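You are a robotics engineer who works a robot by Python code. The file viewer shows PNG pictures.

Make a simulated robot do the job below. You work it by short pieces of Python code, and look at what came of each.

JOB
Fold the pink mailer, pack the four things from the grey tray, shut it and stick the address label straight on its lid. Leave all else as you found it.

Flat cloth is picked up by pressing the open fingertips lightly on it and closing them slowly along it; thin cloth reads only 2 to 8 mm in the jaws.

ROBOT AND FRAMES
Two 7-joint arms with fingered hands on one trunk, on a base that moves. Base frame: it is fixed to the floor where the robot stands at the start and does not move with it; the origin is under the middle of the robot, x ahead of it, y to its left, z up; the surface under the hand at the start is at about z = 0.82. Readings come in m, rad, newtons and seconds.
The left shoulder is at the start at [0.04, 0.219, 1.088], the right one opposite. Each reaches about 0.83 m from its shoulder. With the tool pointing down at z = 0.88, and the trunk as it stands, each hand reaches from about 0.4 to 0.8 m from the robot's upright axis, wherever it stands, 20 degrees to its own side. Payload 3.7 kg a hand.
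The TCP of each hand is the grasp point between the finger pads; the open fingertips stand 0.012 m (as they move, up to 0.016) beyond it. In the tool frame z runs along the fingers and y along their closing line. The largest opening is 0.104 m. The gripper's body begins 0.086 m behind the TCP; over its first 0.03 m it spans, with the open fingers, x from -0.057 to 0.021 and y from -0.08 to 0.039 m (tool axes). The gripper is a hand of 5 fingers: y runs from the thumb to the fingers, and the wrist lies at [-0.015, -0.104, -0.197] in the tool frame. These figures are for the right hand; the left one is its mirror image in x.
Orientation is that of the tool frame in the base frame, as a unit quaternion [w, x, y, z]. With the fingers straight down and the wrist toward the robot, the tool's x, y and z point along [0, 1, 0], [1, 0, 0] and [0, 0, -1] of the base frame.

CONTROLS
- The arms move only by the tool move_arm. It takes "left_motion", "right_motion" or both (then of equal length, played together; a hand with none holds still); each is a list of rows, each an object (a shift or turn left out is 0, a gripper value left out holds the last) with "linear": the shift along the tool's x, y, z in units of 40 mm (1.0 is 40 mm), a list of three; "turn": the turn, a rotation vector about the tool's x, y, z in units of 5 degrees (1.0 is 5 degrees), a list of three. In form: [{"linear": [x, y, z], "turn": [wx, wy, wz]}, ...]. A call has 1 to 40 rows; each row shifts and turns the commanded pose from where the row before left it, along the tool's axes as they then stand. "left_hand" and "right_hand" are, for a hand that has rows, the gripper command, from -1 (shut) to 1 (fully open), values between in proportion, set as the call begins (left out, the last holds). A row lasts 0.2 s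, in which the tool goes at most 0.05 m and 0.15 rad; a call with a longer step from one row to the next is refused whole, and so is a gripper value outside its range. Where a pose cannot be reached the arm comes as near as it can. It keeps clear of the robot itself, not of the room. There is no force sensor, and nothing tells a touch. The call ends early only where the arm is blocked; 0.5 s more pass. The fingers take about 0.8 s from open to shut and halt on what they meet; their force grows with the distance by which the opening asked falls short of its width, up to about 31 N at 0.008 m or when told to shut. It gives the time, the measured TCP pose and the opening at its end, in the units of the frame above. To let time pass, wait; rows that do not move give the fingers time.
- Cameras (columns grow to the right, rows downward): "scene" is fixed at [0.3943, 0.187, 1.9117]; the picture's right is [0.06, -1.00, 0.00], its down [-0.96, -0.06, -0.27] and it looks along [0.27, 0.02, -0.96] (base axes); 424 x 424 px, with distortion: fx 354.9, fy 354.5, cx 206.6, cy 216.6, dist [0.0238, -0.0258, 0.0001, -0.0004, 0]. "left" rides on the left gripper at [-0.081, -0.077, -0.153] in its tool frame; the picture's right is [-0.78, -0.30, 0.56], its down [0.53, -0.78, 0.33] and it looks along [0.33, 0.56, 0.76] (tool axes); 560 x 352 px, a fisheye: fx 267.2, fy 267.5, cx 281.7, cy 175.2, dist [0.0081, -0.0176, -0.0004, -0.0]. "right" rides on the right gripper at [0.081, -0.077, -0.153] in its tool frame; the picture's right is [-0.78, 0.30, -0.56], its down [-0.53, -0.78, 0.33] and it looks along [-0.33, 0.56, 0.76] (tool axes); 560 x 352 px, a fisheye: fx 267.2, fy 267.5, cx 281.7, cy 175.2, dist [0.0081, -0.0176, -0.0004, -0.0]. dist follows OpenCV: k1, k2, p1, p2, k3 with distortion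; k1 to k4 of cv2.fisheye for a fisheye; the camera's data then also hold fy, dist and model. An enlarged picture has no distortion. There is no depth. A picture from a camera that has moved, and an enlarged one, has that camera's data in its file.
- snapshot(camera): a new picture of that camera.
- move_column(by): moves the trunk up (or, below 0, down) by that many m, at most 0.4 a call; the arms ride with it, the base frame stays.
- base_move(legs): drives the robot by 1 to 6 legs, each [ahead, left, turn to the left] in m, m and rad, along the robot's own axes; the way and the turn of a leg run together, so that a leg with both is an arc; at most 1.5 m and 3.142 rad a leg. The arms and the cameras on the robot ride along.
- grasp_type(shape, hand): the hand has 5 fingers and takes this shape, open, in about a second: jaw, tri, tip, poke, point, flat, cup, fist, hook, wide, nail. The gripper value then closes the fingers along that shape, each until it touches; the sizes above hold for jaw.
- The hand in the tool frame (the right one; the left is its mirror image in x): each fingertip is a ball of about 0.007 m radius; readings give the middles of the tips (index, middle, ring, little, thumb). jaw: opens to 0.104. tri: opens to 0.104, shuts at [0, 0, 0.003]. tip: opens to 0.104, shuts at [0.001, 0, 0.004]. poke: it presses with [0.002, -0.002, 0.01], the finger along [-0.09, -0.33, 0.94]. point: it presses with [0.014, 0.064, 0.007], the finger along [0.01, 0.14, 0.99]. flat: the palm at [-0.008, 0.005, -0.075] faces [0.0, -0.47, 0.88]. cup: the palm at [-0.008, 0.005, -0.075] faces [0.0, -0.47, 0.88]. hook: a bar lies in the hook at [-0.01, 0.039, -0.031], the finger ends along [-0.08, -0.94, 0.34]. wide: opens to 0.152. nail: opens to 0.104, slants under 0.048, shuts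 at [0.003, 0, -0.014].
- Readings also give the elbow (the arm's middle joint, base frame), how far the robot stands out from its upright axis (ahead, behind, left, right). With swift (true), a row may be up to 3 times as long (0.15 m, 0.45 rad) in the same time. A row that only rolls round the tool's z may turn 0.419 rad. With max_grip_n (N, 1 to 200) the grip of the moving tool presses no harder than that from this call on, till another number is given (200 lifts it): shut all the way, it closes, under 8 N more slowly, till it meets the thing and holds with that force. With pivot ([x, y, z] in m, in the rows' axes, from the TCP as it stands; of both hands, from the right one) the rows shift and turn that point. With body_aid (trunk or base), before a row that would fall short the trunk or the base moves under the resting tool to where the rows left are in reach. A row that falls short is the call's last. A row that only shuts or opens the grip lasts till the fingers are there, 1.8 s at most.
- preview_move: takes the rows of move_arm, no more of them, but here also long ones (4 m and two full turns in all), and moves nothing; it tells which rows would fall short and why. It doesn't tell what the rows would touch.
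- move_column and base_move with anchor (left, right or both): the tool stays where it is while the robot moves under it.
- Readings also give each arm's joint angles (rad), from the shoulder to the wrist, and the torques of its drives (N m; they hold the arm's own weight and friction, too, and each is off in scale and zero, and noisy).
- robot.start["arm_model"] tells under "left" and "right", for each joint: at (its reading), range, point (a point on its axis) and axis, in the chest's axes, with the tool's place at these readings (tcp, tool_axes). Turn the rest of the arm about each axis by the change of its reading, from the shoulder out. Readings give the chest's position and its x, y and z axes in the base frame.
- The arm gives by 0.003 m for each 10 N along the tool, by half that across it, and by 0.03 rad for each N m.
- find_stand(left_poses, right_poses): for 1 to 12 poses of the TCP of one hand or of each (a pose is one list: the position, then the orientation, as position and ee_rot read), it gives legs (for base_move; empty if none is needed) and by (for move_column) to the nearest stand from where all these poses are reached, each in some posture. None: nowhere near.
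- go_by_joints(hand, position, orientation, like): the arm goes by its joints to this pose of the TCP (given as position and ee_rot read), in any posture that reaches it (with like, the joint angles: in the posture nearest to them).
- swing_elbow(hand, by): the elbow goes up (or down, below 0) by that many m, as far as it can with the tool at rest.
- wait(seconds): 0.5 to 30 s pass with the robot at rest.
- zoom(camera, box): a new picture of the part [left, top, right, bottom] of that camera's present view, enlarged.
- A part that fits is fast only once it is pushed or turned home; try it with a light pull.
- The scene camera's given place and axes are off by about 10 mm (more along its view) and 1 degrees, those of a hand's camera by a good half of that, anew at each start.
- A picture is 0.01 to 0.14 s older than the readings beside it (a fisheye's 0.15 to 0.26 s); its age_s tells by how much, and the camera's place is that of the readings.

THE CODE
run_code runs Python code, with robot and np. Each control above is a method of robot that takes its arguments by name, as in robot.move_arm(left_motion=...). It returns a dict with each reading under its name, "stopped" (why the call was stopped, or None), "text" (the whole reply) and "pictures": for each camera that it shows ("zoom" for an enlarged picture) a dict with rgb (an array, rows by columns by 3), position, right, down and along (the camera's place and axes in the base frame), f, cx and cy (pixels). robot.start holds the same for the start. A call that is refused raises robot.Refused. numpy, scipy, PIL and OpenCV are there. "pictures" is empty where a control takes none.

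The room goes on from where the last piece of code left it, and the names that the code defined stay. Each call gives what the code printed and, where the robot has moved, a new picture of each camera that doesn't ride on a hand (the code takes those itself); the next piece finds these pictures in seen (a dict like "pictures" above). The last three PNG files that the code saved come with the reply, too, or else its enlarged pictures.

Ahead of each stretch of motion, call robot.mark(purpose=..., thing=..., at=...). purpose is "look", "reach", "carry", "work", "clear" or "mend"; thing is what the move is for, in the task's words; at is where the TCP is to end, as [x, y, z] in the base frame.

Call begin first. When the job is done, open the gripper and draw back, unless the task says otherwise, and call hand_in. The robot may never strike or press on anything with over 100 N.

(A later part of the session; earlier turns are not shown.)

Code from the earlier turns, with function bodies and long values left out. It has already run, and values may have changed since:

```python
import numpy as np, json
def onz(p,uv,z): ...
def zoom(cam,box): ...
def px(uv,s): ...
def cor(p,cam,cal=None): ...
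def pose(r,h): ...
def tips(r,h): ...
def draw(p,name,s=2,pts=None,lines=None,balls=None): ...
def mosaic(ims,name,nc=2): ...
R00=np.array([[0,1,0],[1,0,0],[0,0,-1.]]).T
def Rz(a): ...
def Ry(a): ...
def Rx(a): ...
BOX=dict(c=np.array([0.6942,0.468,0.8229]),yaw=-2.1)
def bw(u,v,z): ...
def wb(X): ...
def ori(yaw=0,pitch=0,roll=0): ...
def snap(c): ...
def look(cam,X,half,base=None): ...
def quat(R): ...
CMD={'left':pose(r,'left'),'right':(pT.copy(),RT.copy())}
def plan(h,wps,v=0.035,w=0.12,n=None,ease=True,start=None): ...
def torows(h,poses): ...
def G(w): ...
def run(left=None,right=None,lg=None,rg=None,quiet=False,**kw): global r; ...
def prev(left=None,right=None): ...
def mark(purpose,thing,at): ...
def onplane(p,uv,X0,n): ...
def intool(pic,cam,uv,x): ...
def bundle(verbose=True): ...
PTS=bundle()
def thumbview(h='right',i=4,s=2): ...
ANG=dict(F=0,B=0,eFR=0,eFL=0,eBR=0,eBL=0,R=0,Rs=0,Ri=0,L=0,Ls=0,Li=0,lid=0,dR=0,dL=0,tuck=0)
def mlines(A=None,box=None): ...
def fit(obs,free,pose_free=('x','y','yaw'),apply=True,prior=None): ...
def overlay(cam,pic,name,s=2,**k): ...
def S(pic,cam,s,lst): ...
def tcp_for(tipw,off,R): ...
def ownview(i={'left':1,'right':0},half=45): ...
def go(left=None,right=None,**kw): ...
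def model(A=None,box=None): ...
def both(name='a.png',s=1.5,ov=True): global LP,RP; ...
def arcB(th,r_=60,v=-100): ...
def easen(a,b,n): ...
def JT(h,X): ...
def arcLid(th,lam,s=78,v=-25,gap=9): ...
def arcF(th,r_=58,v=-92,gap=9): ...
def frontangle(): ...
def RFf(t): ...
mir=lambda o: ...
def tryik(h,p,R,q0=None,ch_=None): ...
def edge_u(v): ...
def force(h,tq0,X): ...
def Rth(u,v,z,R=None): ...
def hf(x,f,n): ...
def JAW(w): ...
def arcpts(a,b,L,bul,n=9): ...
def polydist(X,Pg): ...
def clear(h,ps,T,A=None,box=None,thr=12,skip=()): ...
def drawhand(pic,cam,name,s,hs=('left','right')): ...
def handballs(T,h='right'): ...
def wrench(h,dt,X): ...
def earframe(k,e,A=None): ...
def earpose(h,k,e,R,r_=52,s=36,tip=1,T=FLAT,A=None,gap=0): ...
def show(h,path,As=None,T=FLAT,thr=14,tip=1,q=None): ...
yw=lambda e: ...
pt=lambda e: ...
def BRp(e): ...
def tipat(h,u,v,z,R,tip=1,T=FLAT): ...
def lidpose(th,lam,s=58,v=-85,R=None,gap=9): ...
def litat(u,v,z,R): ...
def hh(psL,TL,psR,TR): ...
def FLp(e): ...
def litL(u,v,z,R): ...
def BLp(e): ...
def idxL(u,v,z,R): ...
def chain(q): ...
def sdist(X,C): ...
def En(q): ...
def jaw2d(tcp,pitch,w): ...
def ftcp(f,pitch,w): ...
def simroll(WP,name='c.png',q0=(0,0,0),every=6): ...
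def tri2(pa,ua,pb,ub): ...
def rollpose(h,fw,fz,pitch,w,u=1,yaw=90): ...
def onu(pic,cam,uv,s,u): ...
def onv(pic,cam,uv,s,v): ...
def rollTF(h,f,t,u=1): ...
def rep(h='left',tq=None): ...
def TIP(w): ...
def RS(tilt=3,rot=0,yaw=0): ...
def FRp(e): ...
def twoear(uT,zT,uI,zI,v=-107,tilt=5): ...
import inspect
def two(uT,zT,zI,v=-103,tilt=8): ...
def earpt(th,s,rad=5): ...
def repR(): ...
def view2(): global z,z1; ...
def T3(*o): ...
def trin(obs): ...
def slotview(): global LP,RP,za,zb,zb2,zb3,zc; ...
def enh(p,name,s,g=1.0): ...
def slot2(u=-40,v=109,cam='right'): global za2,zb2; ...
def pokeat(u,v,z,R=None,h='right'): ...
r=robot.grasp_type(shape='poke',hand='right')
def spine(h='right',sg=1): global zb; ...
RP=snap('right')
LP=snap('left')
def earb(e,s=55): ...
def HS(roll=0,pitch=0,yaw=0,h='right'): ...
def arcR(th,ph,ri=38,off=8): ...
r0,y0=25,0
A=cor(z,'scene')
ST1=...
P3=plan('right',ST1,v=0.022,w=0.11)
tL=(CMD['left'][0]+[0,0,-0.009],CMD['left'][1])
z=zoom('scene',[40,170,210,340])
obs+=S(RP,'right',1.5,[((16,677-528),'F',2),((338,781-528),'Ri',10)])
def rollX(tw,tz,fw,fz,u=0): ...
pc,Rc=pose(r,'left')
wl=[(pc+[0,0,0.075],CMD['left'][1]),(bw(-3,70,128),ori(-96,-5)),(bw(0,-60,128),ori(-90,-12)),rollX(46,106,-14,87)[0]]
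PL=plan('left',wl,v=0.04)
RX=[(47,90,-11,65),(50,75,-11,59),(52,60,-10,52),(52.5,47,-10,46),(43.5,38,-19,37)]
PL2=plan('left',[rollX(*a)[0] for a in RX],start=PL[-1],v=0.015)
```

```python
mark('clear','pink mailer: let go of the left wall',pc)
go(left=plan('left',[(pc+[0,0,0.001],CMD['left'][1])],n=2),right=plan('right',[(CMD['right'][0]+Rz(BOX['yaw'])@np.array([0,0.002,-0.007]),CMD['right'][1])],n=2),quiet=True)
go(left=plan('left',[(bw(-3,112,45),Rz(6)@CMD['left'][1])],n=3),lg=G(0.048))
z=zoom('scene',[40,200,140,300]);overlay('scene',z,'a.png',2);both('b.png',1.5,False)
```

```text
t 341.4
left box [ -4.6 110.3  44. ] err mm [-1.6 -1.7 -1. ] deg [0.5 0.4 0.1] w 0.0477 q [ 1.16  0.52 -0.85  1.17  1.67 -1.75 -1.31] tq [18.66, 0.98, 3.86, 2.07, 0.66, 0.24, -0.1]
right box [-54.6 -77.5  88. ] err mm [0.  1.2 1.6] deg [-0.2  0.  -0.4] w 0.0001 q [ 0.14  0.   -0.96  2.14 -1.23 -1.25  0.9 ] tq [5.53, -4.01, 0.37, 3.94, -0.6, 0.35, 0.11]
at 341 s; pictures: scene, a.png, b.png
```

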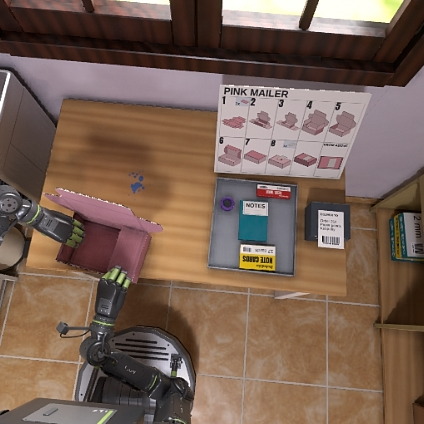

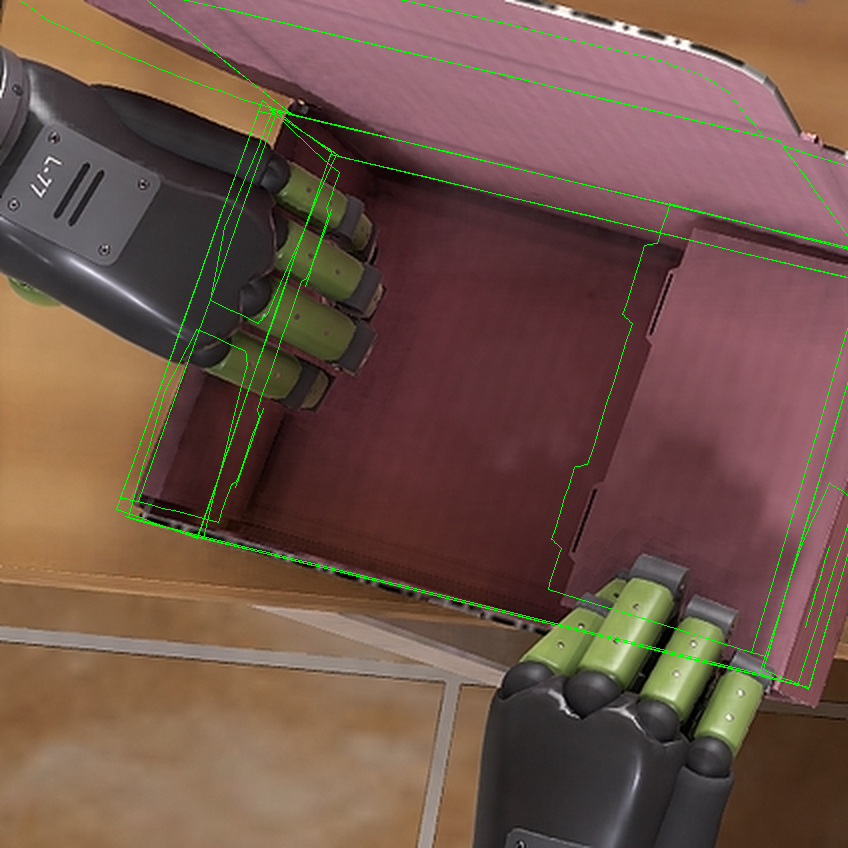

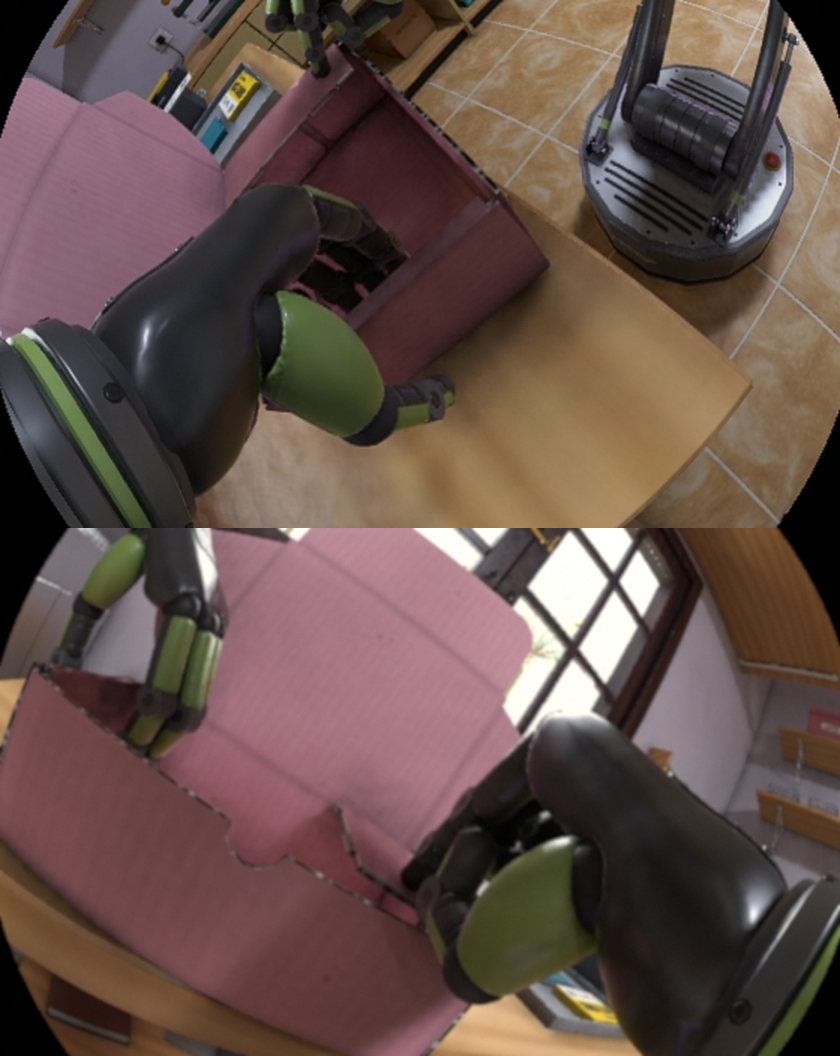

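```python
obs=S(z,'scene',2,[((137,517),'F',2),((817,708),'R',0),((561,603),'Ri',1),((694,228),'Ri',10),((299,104),'B',2)])
obs+=S(LP,'left',1.5,[((343,43),'F',1),((499,190),'F',2),((549,265),'L',0)])
obs+=S(RP,'right',1.5,[((35,667-528),'F',2),((336,806-528),'Ri',10)])
fit(obs,['F','B','R','Ri']);print(np.round(wb(tips(r,'right'))[0],1),np.round(wb(tips(r,'left')),1).tolist())
pc,Rc=pose(r,'left')
wl=[(bw(-3,112,105),ori(-96,-3)),(bw(-2,60,132),ori(-92,-7)),(bw(0,-55,132),ori(-90,-12)),rollX(46,110,-14,91)[0]]
PL=plan('left',wl,v=0.04)
for ps in PL[1::2]: print(np.round(wb(ps[0])),clear('left',ps,JAW(0.048),thr=15))
```

```text
{'F': 87.9, 'B': 91.1, 'R': 92.5, 'Ri': 46.8} {'c': array([0.5777, 0.4928, 0.8233]), 'yaw': np.float64(-12.290328531710594)} rms 2.15
[-53.8 -68.7  83.2] [[-19.2, 84.9, 40.1], [-2.3, 84.2, 39.7], [13.6, 83.4, 43.3], [28.8, 78.5, 56.4], [-4.5, 149.4, 41.8]]
[ -4. 116.  90.] 
[ -2.  69. 131.] 
[ -1.  -0. 132.] 
[  0. -67. 129.] 
[   0. -102.  104.]
at 341 s; pictures: none, as the robot has not moved
```

```python
wl=[(bw(-3,112,105),ori(-96,-3)),(bw(-2,60,130),ori(-92,-7)),(bw(0,-55,128),ori(-90,-12)),rollX(46,108,-14,89)[0],rollX(47,88,-12,66)[0]]
mark('reach','pink mailer: right wall',wl[-1][0])
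go(left=plan('left',wl,v=0.04))
TQL=np.array(r['left_joint torques'])
def repX():
    T=wb(tips(r,'left'));T[:,1]+=117;print('L tips u,w,z',np.round(T,1).tolist(),wrench('left',np.array(r['left_joint torques'])-TQL,pose(r,'left')[0]))
repX();both('b.png',1.5,False)
```

```text
t 344.6
left box [   0.6 -102.1   77. ] err mm [ 0.6 -1.  -3.2] deg [0.7 0.1 0.1] w 0.0489 q [ 1.4   0.06 -1.18  1.2   1.46 -1.62 -0.65] tq [17.92, -0.41, 4.39, 1.43, 0.28, 0.34, -0.09]
right box [-51.6 -72.9  87.1] err mm [-0.1  0.   0.7] deg [-0.2  0.  -0.2] w 0.0001 q [ 0.14 -0.   -0.96  2.14 -1.23 -1.25  0.9 ] tq [5.5, -3.49, 0.23, 4.21, -0.67, 0.47, 0.13]
L tips u,w,z [[-5.7, -13.3, 63.3], [11.2, -12.9, 62.6], [27.6, -13.6, 66.1], [44.0, -21.2, 78.1], [-0.9, 46.0, 84.9]] [0. 0. 0. 0. 0. 0.]
at 345 s; pictures: scene, b.png
```

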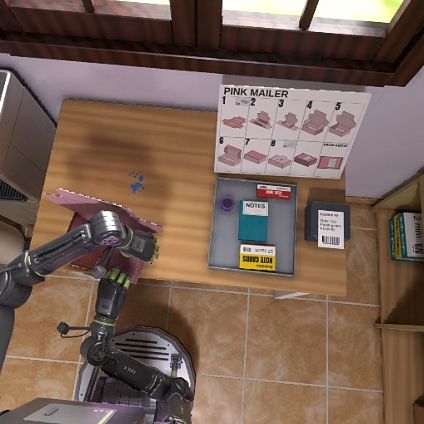

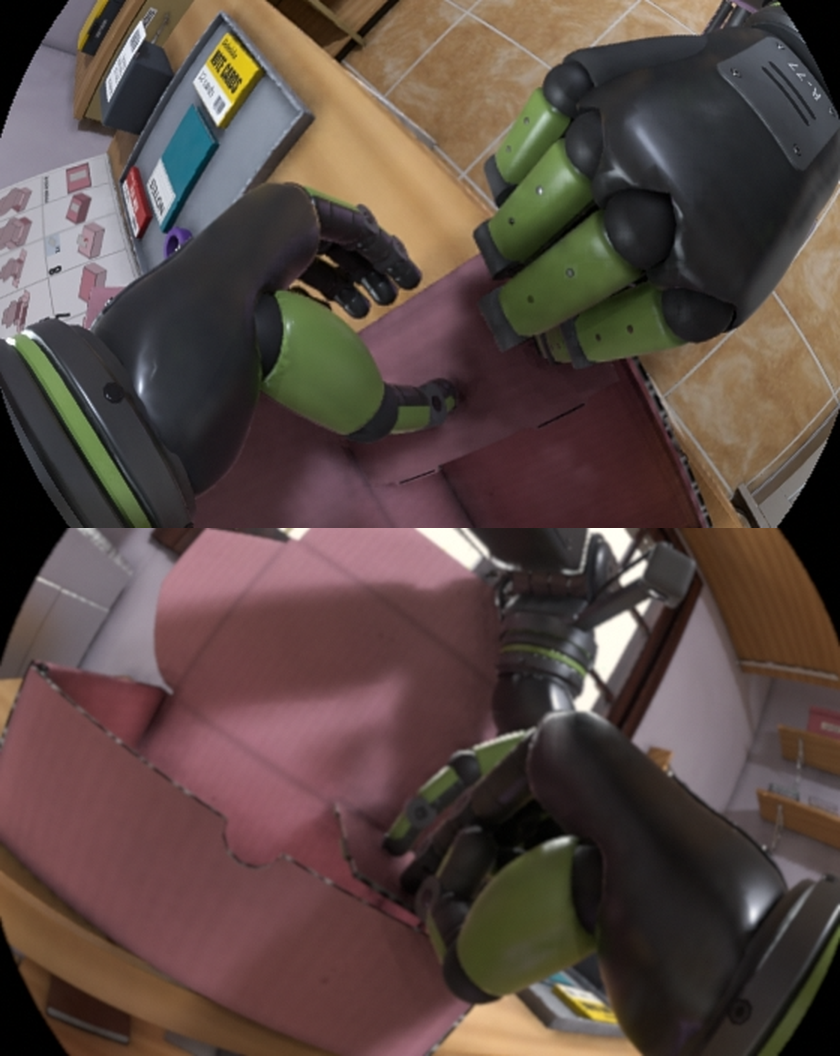

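```python
Rp=ori(0,30)
RX=[(49.5,77,-10.5,60),(52,62,-10,53),(52.5,49,-10,48)]
PL=plan('left',[rollX(*a)[0] for a in RX],n=7)
PR=[CMD['right']]+plan('right',[pokeat(-58,-85,100,ori(0,45)),pokeat(-60,-111,100)],n=5)
mark('work','pink mailer: roll the right inner wall in',PL[-1][0])
go(left=PL,right=PR)
repX();ANG.update(R=90,Rs=55,Ri=72);both('b.png',1.5,True)
```

```text
t 346.4
left box [ -1.9 -94.6  49.9] err mm [-1.9  1.6 -2.2] deg [ 0.9 -0.2 -0.3] w 0.0488 q [ 1.2   0.22 -1.03  1.32  1.56 -1.43 -0.79] tq [16.37, -0.35, 3.53, 1.56, 0.35, 0.56, -0.16]
right box [ -61.  -114.3  102.7] err mm [-1.7  0.5  1. ] deg [-0.1  0.3  0.1] w 0.0001 q [ 0.39 -0.06 -0.83  2.33 -0.74 -1.84  0.56] tq [8.52, -4.12, 0.82, 2.91, -0.72, 0.97, 0.21]
L tips u,w,z [[-8.4, -8.6, 46.3], [8.5, -8.6, 45.5], [24.9, -8.2, 49.1], [41.2, -11.5, 63.0], [-2.2, 54.5, 46.9]] [-2.82  0.16 -3.45 -0.59 -0.63  0.29]
at 346 s; pictures: scene, b.png
```

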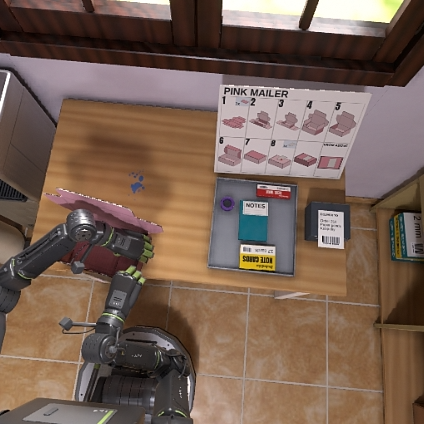

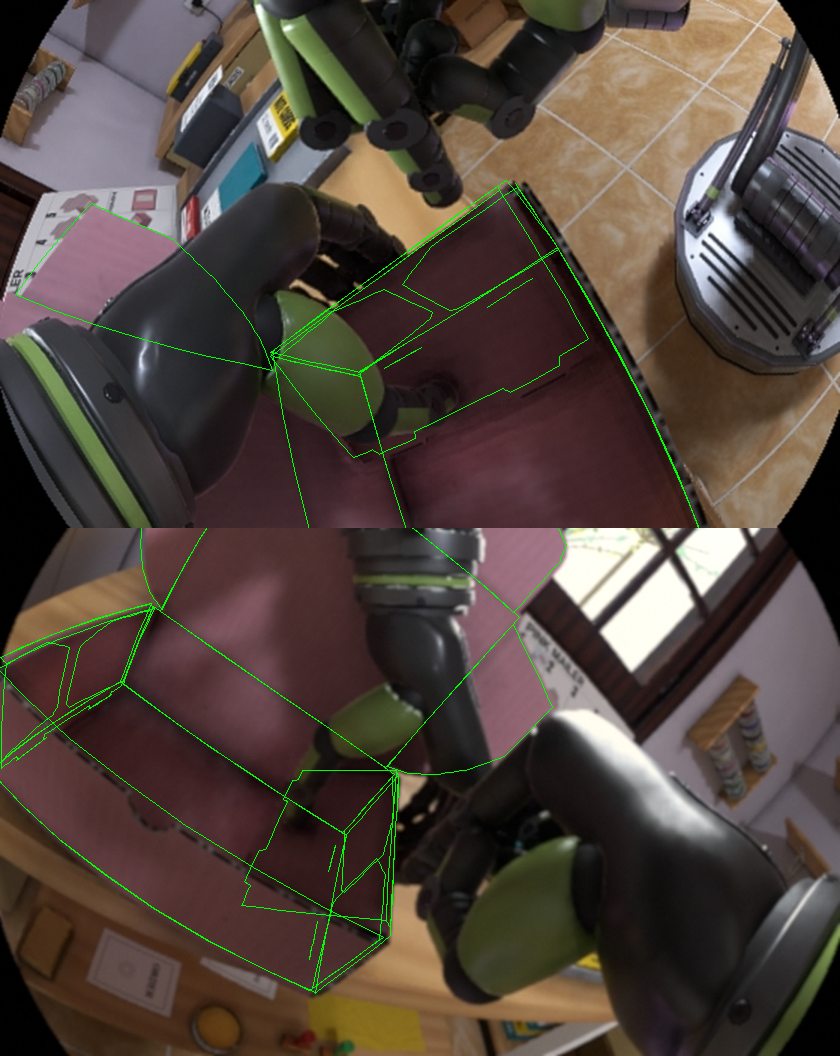

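```python
mark('work','pink mailer: press the right inner wall out against the ears',rollX(38,31,-25,30)[0][0])
go(left=plan('left',[rollX(48,39,-14.5,38)[0]],n=2),quiet=True)
go(left=plan('left',[rollX(39,31,-23.5,30)[0]],n=5),lg=-1)
repX();ANG.update(R=90,Rs=65,Ri=115);both('b.png',1.5,False);z=zoom('scene',[40,170,210,340]);overlay('scene',z,'a.png',2)
```

```text
t 348.7
left box [  -1.7 -110.8   30.4] err mm [-1.7 -1.1 -3.7] deg [ 0.8  0.4 -0.2] w 0.0327 q [ 1.18  0.19 -1.05  1.3   1.53 -1.4  -0.8 ] tq [16.98, -0.42, 3.49, 1.71, 0.28, 0.23, -0.04]
right box [ -60.7 -114.6  102.7] err mm [-1.4  0.2  1. ] deg [-0.1  0.3 -0.1] w 0.0001 q [ 0.39 -0.06 -0.84  2.33 -0.74 -1.83  0.56] tq [8.17, -3.46, 0.93, 3.04, -0.63, 0.88, 0.14]
L tips u,w,z [[-8.1, -8.5, 26.6], [9.3, -9.8, 26.5], [25.1, -8.0, 29.6], [42.0, -7.6, 41.9], [-1.7, 41.2, 27.1]] [-3.16  0.03 -1.8  -0.1  -0.51  0.32]
at 349 s; pictures: scene, b.png, a.png
```

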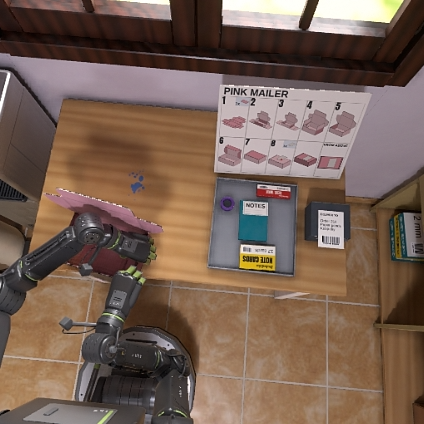

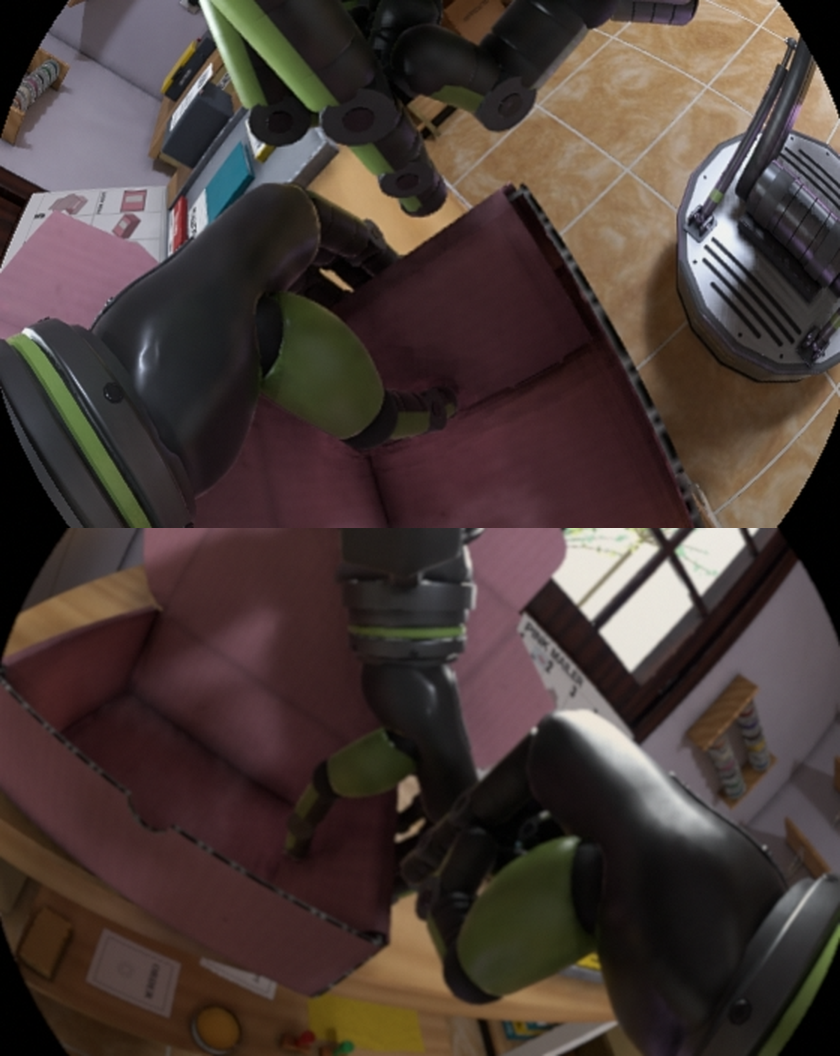

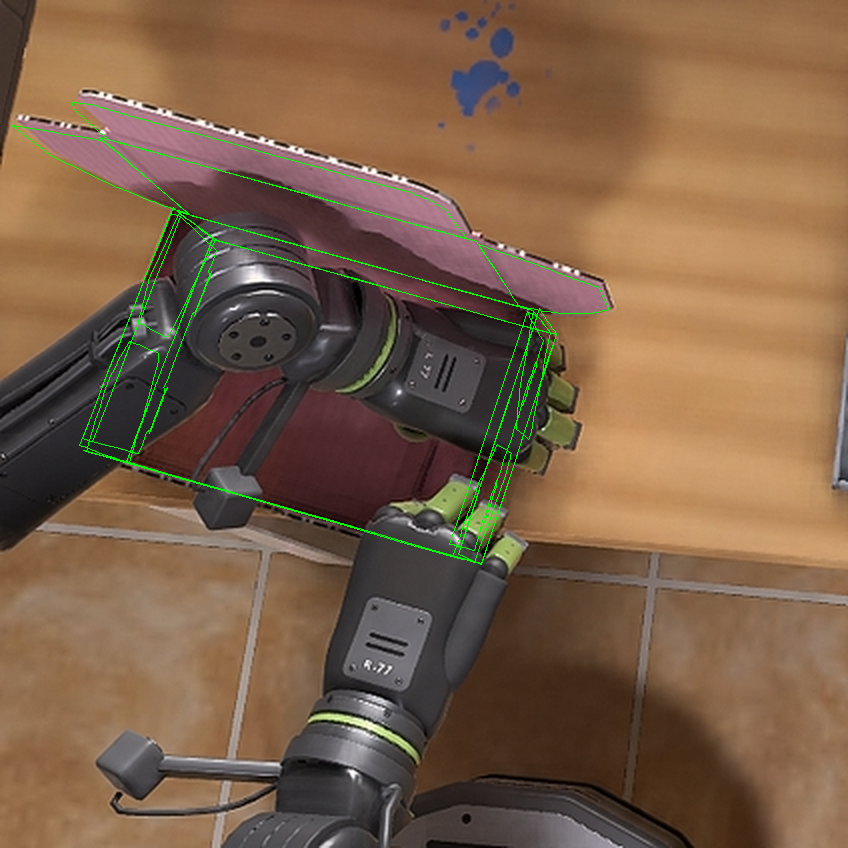

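```python
for i in range(2):
    r=robot.wait(seconds=1.0);print(r['time_s'],r['left_grip_width'],r['left_fingertips'])
repX()
```

```text
349.7 0.0124 [[-0.005, 0.0045, 0.0019], [0.0095, 0.0049, 0.0018], [0.0266, 0.0104, -0.0022], [0.0425, 0.0121, -0.0113], [-0.0003, -0.0142, 0.0005]]
350.7 0.0023 [[-0.0049, 0.0025, 0.0029], [0.0135, 0.0024, 0.0021], [0.0266, 0.0049, -0.0023], [0.0433, 0.0067, -0.0115], [-0.0001, -0.0156, 0.0022]]
L tips u,w,z [[-8.2, 4.4, 26.4], [10.2, 4.5, 27.0], [23.4, 1.9, 31.2], [40.2, 0.2, 40.2], [-3.3, 22.5, 26.9]] [-1.83 -0.94  0.23  0.09 -0.46  0.26]
at 351 s; pictures: scene
```

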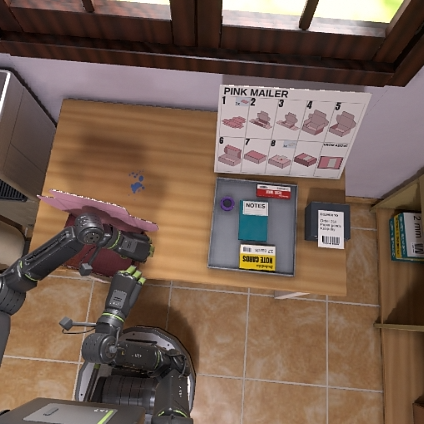

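```python
both('b.png',1.5,False);z=zoom('scene',[40,170,210,340]);zc=look('left',bw(-66,-100,60),45,LP);zb=look('right',bw(-70,-103,73),16,RP)
mosaic([enh(cor(zc,'left'),'a.png',1.25,0.6),enh(cor(zb,'right'),'a.png',1.25,0.6)],'a.png',2);overlay('scene',z,'c.png',2)
```

```text
at 351 s; pictures: b.png, a.png, c.png
```

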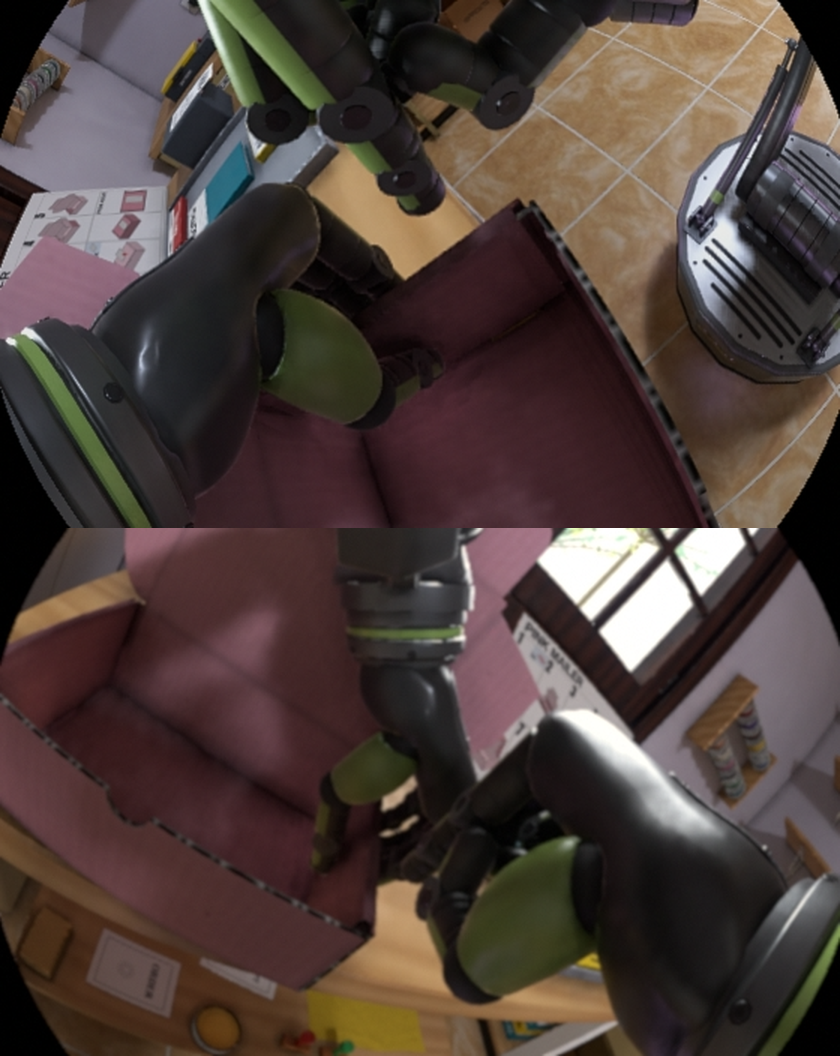

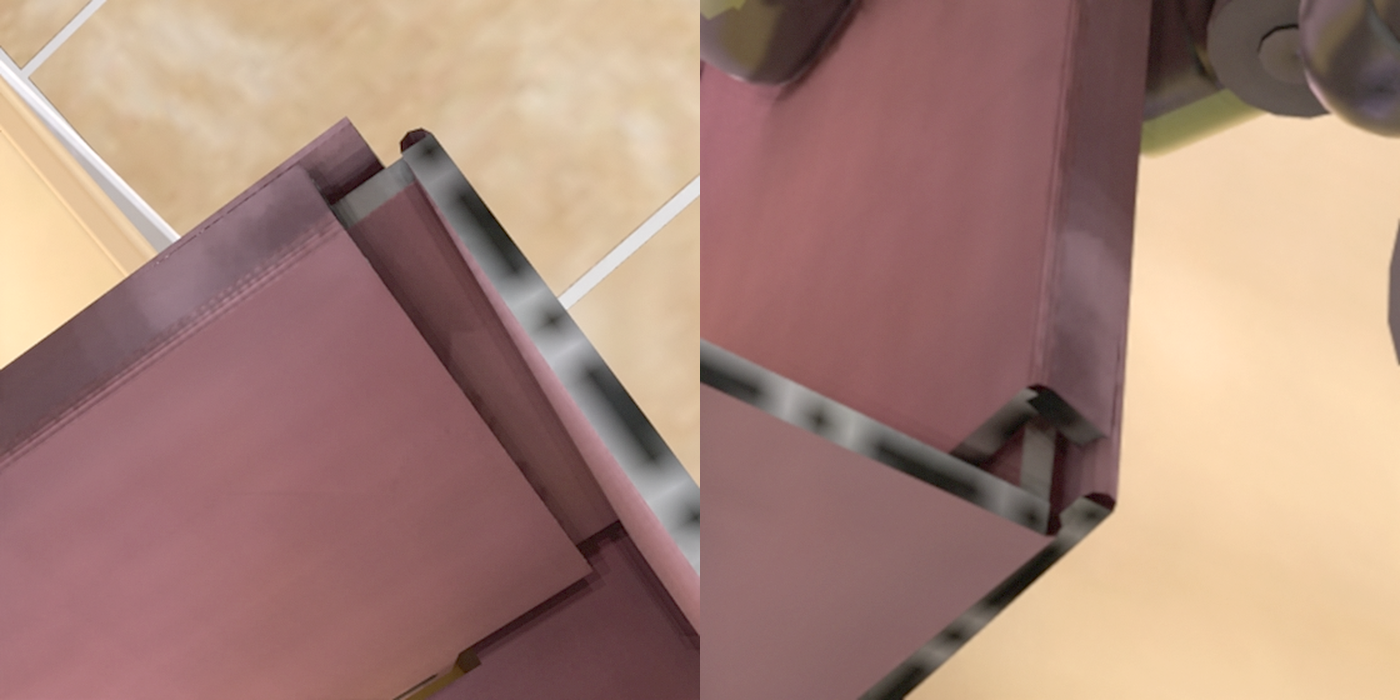

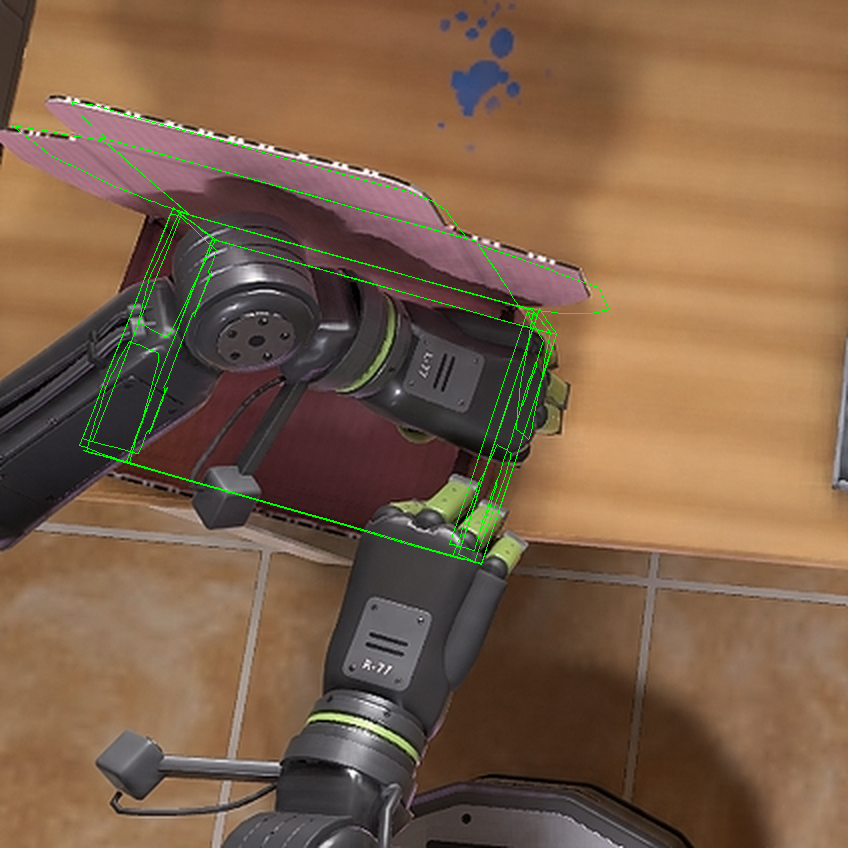

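```python
obs=S(zc,'left',1.25,[((425,140),'F',1),((347,119),'R',1)])+S(zb,'right',1.25,[((349,522),'F',1),((408,500),'R',1)])
obs+=S(RP,'right',1.5,[((303,990-528),'R',0),((141,601-528),'B',2)])+S(z,'scene',2,[((150,217),'L',2),((441,226),'lid',1),((76,138),'lid',2)])
fit(obs,['F','lid'])
print('spine inner',trin([(cor(zc,'left'),px((333,213),1.25)),(cor(zb,'right'),px((345,386),1.25))]),'outer',trin([(cor(zc,'left'),px((302,166),1.25)),(cor(zb,'right'),px((411,438),1.25))]))
repX();print(np.round(wb(tips(r,'right'))[0],1),edge_u(-110))
zc2=look('left',tips(r,'right')[0],30,LP);draw(cor(zc2,'left'),'a.png',1,balls=tips(r,'right')[:1])
```

```text
{'F': 86.5, 'lid': -3.6} {'c': array([0.5754, 0.5045, 0.8233]), 'yaw': np.float64(-10.76303308491665)} rms 3.05
spine inner (array([ -71. , -111.8,   72.2]), [0.6, 0.6]) outer (array([ -70.8, -118.2,   70.3]), [0.9, 0.9])
L tips u,w,z [[-6.7, -6.5, 26.4], [11.7, -6.9, 27.0], [24.7, -9.7, 31.2], [41.5, -12.0, 40.2], [-1.4, 11.5, 26.9]] [-1.86 -0.9   0.23  0.08 -0.46  0.26]
[ -57.4 -120.8   99.9] -55.550273018723544
at 351 s; pictures: a.png
```

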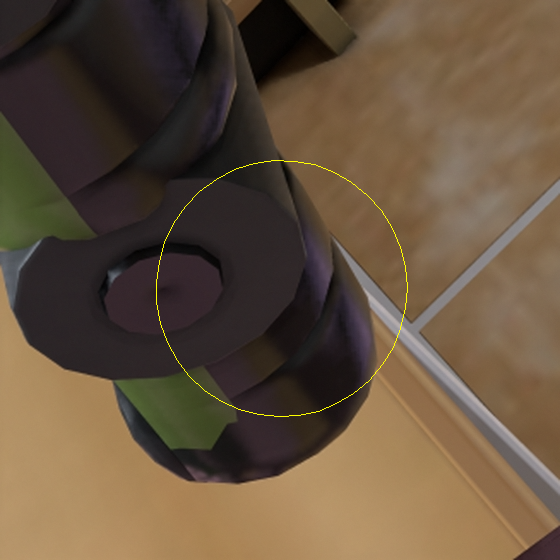

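```python
Rp=ori(0,30);TQR=np.array(r['right_joint torques'])
wps=[pokeat(-58,-111,90),pokeat(-58,-110.7,83),pokeat(-58,-110.7,68)]
mark('work','pink mailer: press the right wall top down',wps[-1][0])
go(right=plan('right',wps,v=0.007,n=7))
repR();RP=snap('right');LP=snap('left');zc=look('left',bw(-60,-110,74),45,LP);zb=look('right',bw(-68,-110,75),16,RP)
mosaic([enh(cor(zc,'left'),'a.png',1.25,0.6),enh(cor(zb,'right'),'a.png',1.25,0.6)],'a.png',2)
```

```text
t 352.3
left box [  -1.3 -121.1   29. ] err mm [-2.8 -0.3 -5.1] deg [ 0.8  0.3 -0. ] w 0.0029 q [ 1.17  0.19 -1.05  1.29  1.53 -1.4  -0.8 ] tq [17.75, -1.43, 3.64, 2.56, 1.07, -0.22, 0.05]
right box [ -59.3 -113.4   79.8] err mm [-2.   1.1 10.1] deg [ 0.3 -1.   0. ] w 0.0001 q [ 0.38  0.02 -0.9   2.3  -0.71 -1.78  0.69] tq [1.6, 0.92, 0.81, -2.09, 0.99, -1.74, -0.11]
R tips [[-56.0, -111.2, 77.4], [-82.9, -107.8, 113.5]] wrench [  3.09  -4.09 -18.91   0.39  -0.27   0.56]
at 352 s; pictures: scene, a.png
```

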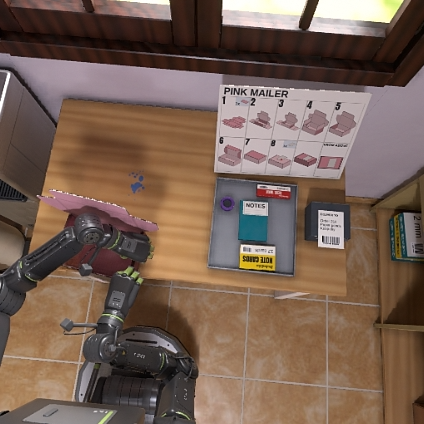

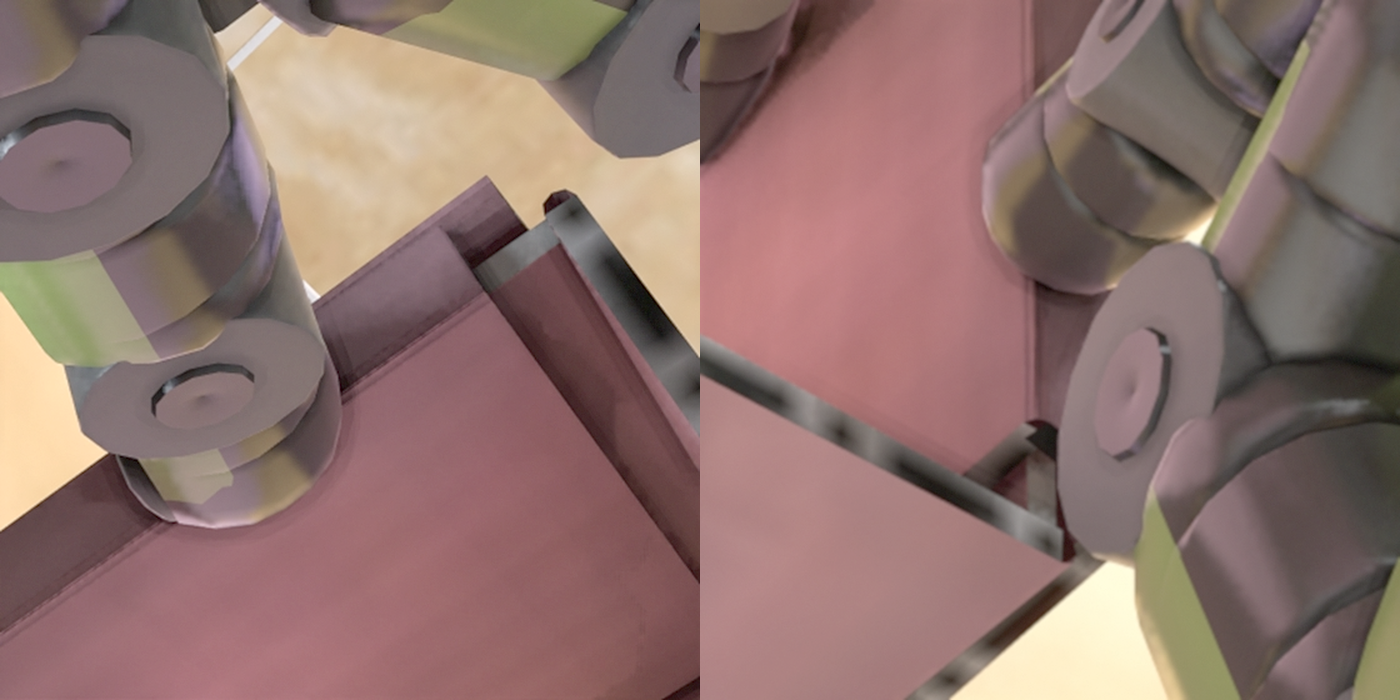

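```python
go(right=plan('right',[pokeat(-58,-113.5,66),pokeat(-58,-114,57.5)],n=4))
repR();RP=snap('right');LP=snap('left');zc=look('left',bw(-60,-110,50),60,LP);zb=look('right',bw(-68,-110,75),16,RP)
mosaic([enh(cor(zc,'left'),'a.png',1.25,0.6),enh(cor(zb,'right'),'a.png',1.25,0.6)],'a.png',2)
```

```text
t 353.6
left box [  -0.2 -121.6   29. ] err mm [-1.7 -0.8 -5.1] deg [ 0.6 -0.   0.1] w 0.0029 q [ 1.17  0.19 -1.05  1.29  1.52 -1.39 -0.8 ] tq [18.11, -0.36, 4.12, 2.81, 1.22, -0.65, 0.11]
right box [ -59.5 -114.    77.7] err mm [-2.2  3.8 18.5] deg [ 0.6 -2.   0.2] w 0.0001 q [ 0.36  0.04 -0.9   2.31 -0.72 -1.75  0.71] tq [-5.04, 3.89, 0.38, -7.0, 2.4, -4.41, -0.47]
R tips [[-56.1, -111.8, 75.4], [-83.6, -108.8, 111.1]] wrench [  3.04  -5.35 -35.22   0.29  -0.56   0.31]
at 354 s; pictures: scene, a.png
```

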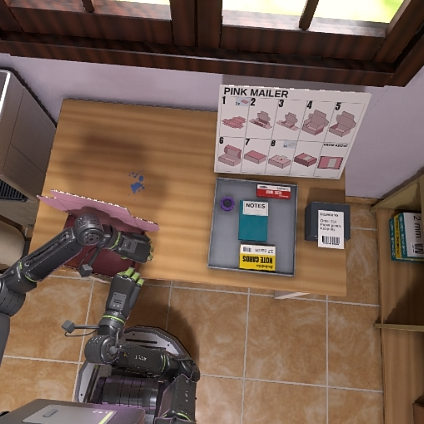

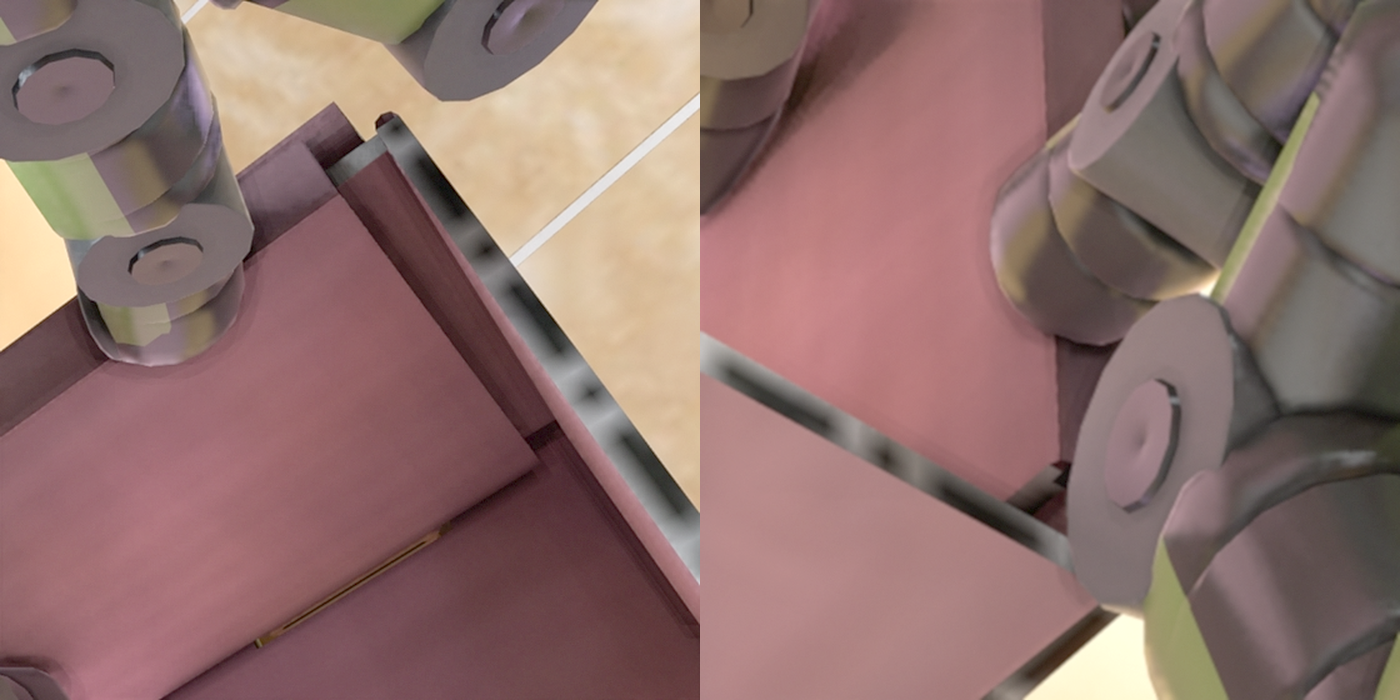

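```python
zt=zoom('scene',[205,175,305,275]);draw(cor(zt,'scene'),'a.png',2.5)
z1=zoom('scene',[232,235,282,285]);z2=zoom('scene',[248,172,298,222]);z3=zoom('scene',[210,182,260,232])
mosaic([draw(cor(p,'scene'),'b.png',1.3) for p in(z1,z2,z3)],'b.png',3)
print({k:np.round(v,3).tolist() for k,v in PTS.items() if k.split('_')[0] in('note','card','wax','lab','tape')})
```

```text
{'card_fl': [0.617, 0.081, 0.838], 'card_fr': [0.615, -0.028, 0.842], 'card_nl': [0.543, 0.082, 0.837], 'card_nr': [0.542, -0.028, 0.837], 'lab_fl': [0.725, -0.148, 0.897], 'lab_fr': [0.723, -0.224, 0.897], 'lab_nl': [0.612, -0.145, 0.894], 'note_fl': [0.763, 0.086, 0.834], 'note_fr': [0.76, -0.005, 0.84], 'note_nl': [0.634, 0.086, 0.835], 'note_nr': [0.633, -0.002, 0.835], 'wax_fl': [0.819, 0.032, 0.839], 'wax_fr': [0.816, -0.077, 0.84]}
at 354 s; pictures: a.png, b.png
```

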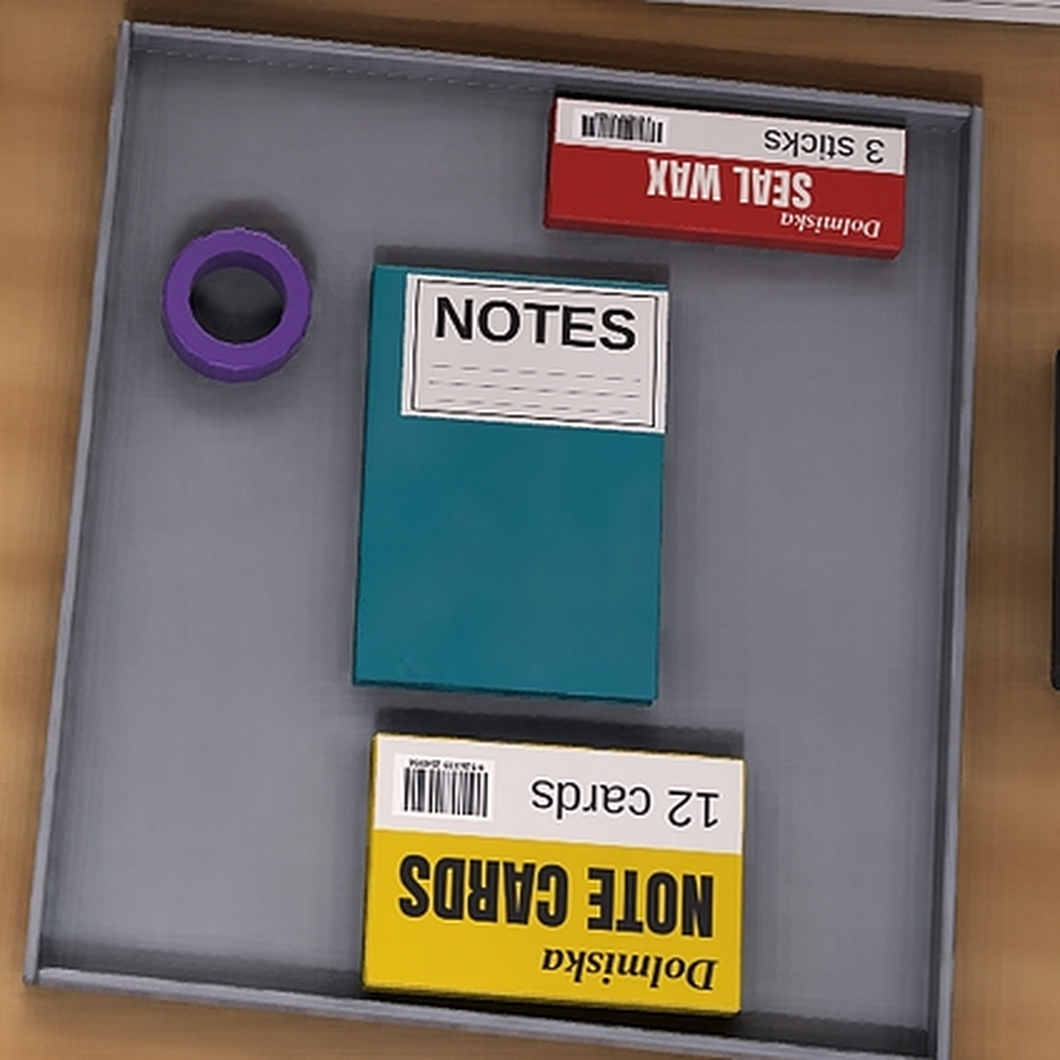

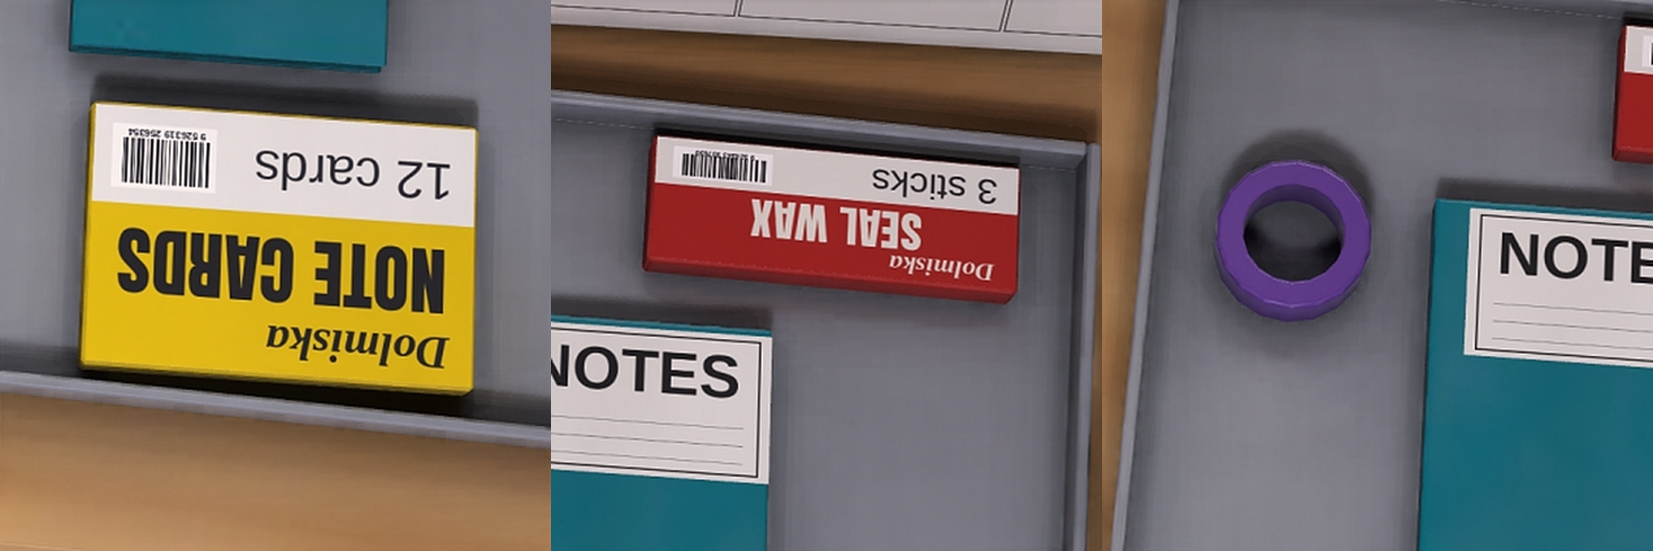

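```python
def oriw(yaw=0,P=0,roll=0): return Rz(yaw)@Ry(-P)@Rx(roll)@R00
pc,Rc=pose(r,'left');loc=wb(pc);dY=9.0
liftR=plan('right',[pokeat(-58,-112,88),pokeat(-70,-125,115)],n=4,ease=False)
old=dict(BOX);BOX['yaw']=-1.8;BOX['c']=np.array([0.588,0.467,0.8233])
tL=(bw(loc[0],loc[1],loc[2]+5.5),Rz(dY)@CMD['left'][1])
tR=(np.array([0.585,0.095,0.975]),oriw(89,0))
PR=liftR+plan('right',[(np.array([0.50,0.24,0.975]),oriw(35,18)),tR],start=liftR[-1],v=0.04,w=0.14)
PL=[CMD['left']]*7+plan('left',[tL],n=7);print(len(PR))
mark('carry','pink mailer: square it on the table',tL[0])
go(left=PL,right=PR)
r=robot.grasp_type(shape='wide',hand='right');print(r['right_fingertips'],r['right_grip_width'])
both('b.png',1.25,True)
```

```text
21
Traceback (most recent call last):
  File "code181", line 10, in <module>
    go(left=PL,right=PR)
    ~~^^^^^^^^^^^^^^^^^^
  File "code34", line 7, in go
    if 'every row is in reach' not in t: raise RuntimeError('preview: '+t)
                                         ^^^^^^^^^^^^^^^^^^^^^^^^^^^^^^^^^
RuntimeError: preview: right hand would fall short: row 7, 8, 9, 10, 11, 12, 13, 14, 15, 16, 17, 18, 19, 20, 21 (row 7: joint 4 at its end (1 is at the shoulder); short by 0.008 m and 0.035 rad; another posture of the arm reaches the last pose; with body_aid the robot looks for a place from which the rows are in reach)
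left fingertips at the last pose, as now bent (base frame): [[0.576, 0.343, 0.849], [0.59, 0.342, 0.849], [0.609, 0.341, 0.853], [0.624, 0.339, 0.865], [0.583, 0.361, 0.85]]
right fingertips at the last pose, as now bent (base frame): [[0.583, 0.098, 0.971], [0.593, 0.091, 1.022], [0.609, 0.088, 1.03], [0.621, 0.085, 1.036], [0.579, 0.092, 1.016]]
at 354 s; pictures: scene
```

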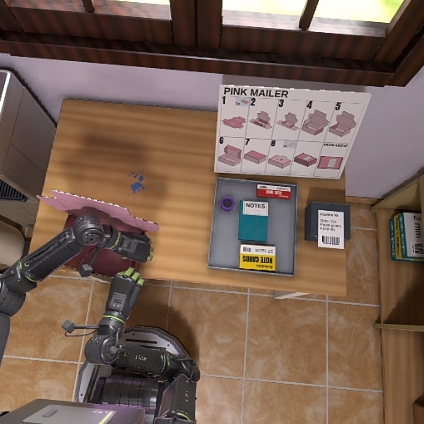

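```python
def pv(left=None,right=None):
    a={};n=max(len(left or []),len(right or []))
    for h,ps in(('left',left),('right',right)):
        if ps: a[h+'_motion']=torows(h,list(ps)+[ps[-1]]*(n-len(ps)))
    return robot.preview_move(**a)['text'].split('\n')[0]
for mid in([(np.array([0.53,0.28,0.95]),oriw(0,14)),(np.array([0.57,0.17,0.96]),oriw(40,4))],[(np.array([0.54,0.27,0.95]),oriw(-5,8)),(np.array([0.59,0.15,0.96]),oriw(35,0))]):
  for zz in(0.96,0.93):
    tR=(np.array([0.59,0.095,zz]),oriw(89,0))
    PR=liftR+plan('right',mid+[tR],start=liftR[-1],v=0.04,w=0.14);print(len(PR),pv(right=PR))
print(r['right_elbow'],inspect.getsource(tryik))
```

```text
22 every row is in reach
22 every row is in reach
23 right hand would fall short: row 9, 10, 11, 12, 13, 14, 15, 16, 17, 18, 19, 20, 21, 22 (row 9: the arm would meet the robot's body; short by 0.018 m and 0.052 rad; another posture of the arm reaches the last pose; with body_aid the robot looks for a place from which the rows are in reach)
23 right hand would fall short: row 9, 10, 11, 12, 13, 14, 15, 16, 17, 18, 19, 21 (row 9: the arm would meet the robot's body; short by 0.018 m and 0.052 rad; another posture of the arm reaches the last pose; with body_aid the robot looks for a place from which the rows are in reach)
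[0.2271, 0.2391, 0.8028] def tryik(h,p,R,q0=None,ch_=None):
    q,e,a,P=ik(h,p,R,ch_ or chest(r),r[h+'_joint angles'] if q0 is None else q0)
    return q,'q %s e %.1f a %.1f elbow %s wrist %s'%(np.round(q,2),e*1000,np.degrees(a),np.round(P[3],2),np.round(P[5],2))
at 354 s; pictures: scene
```

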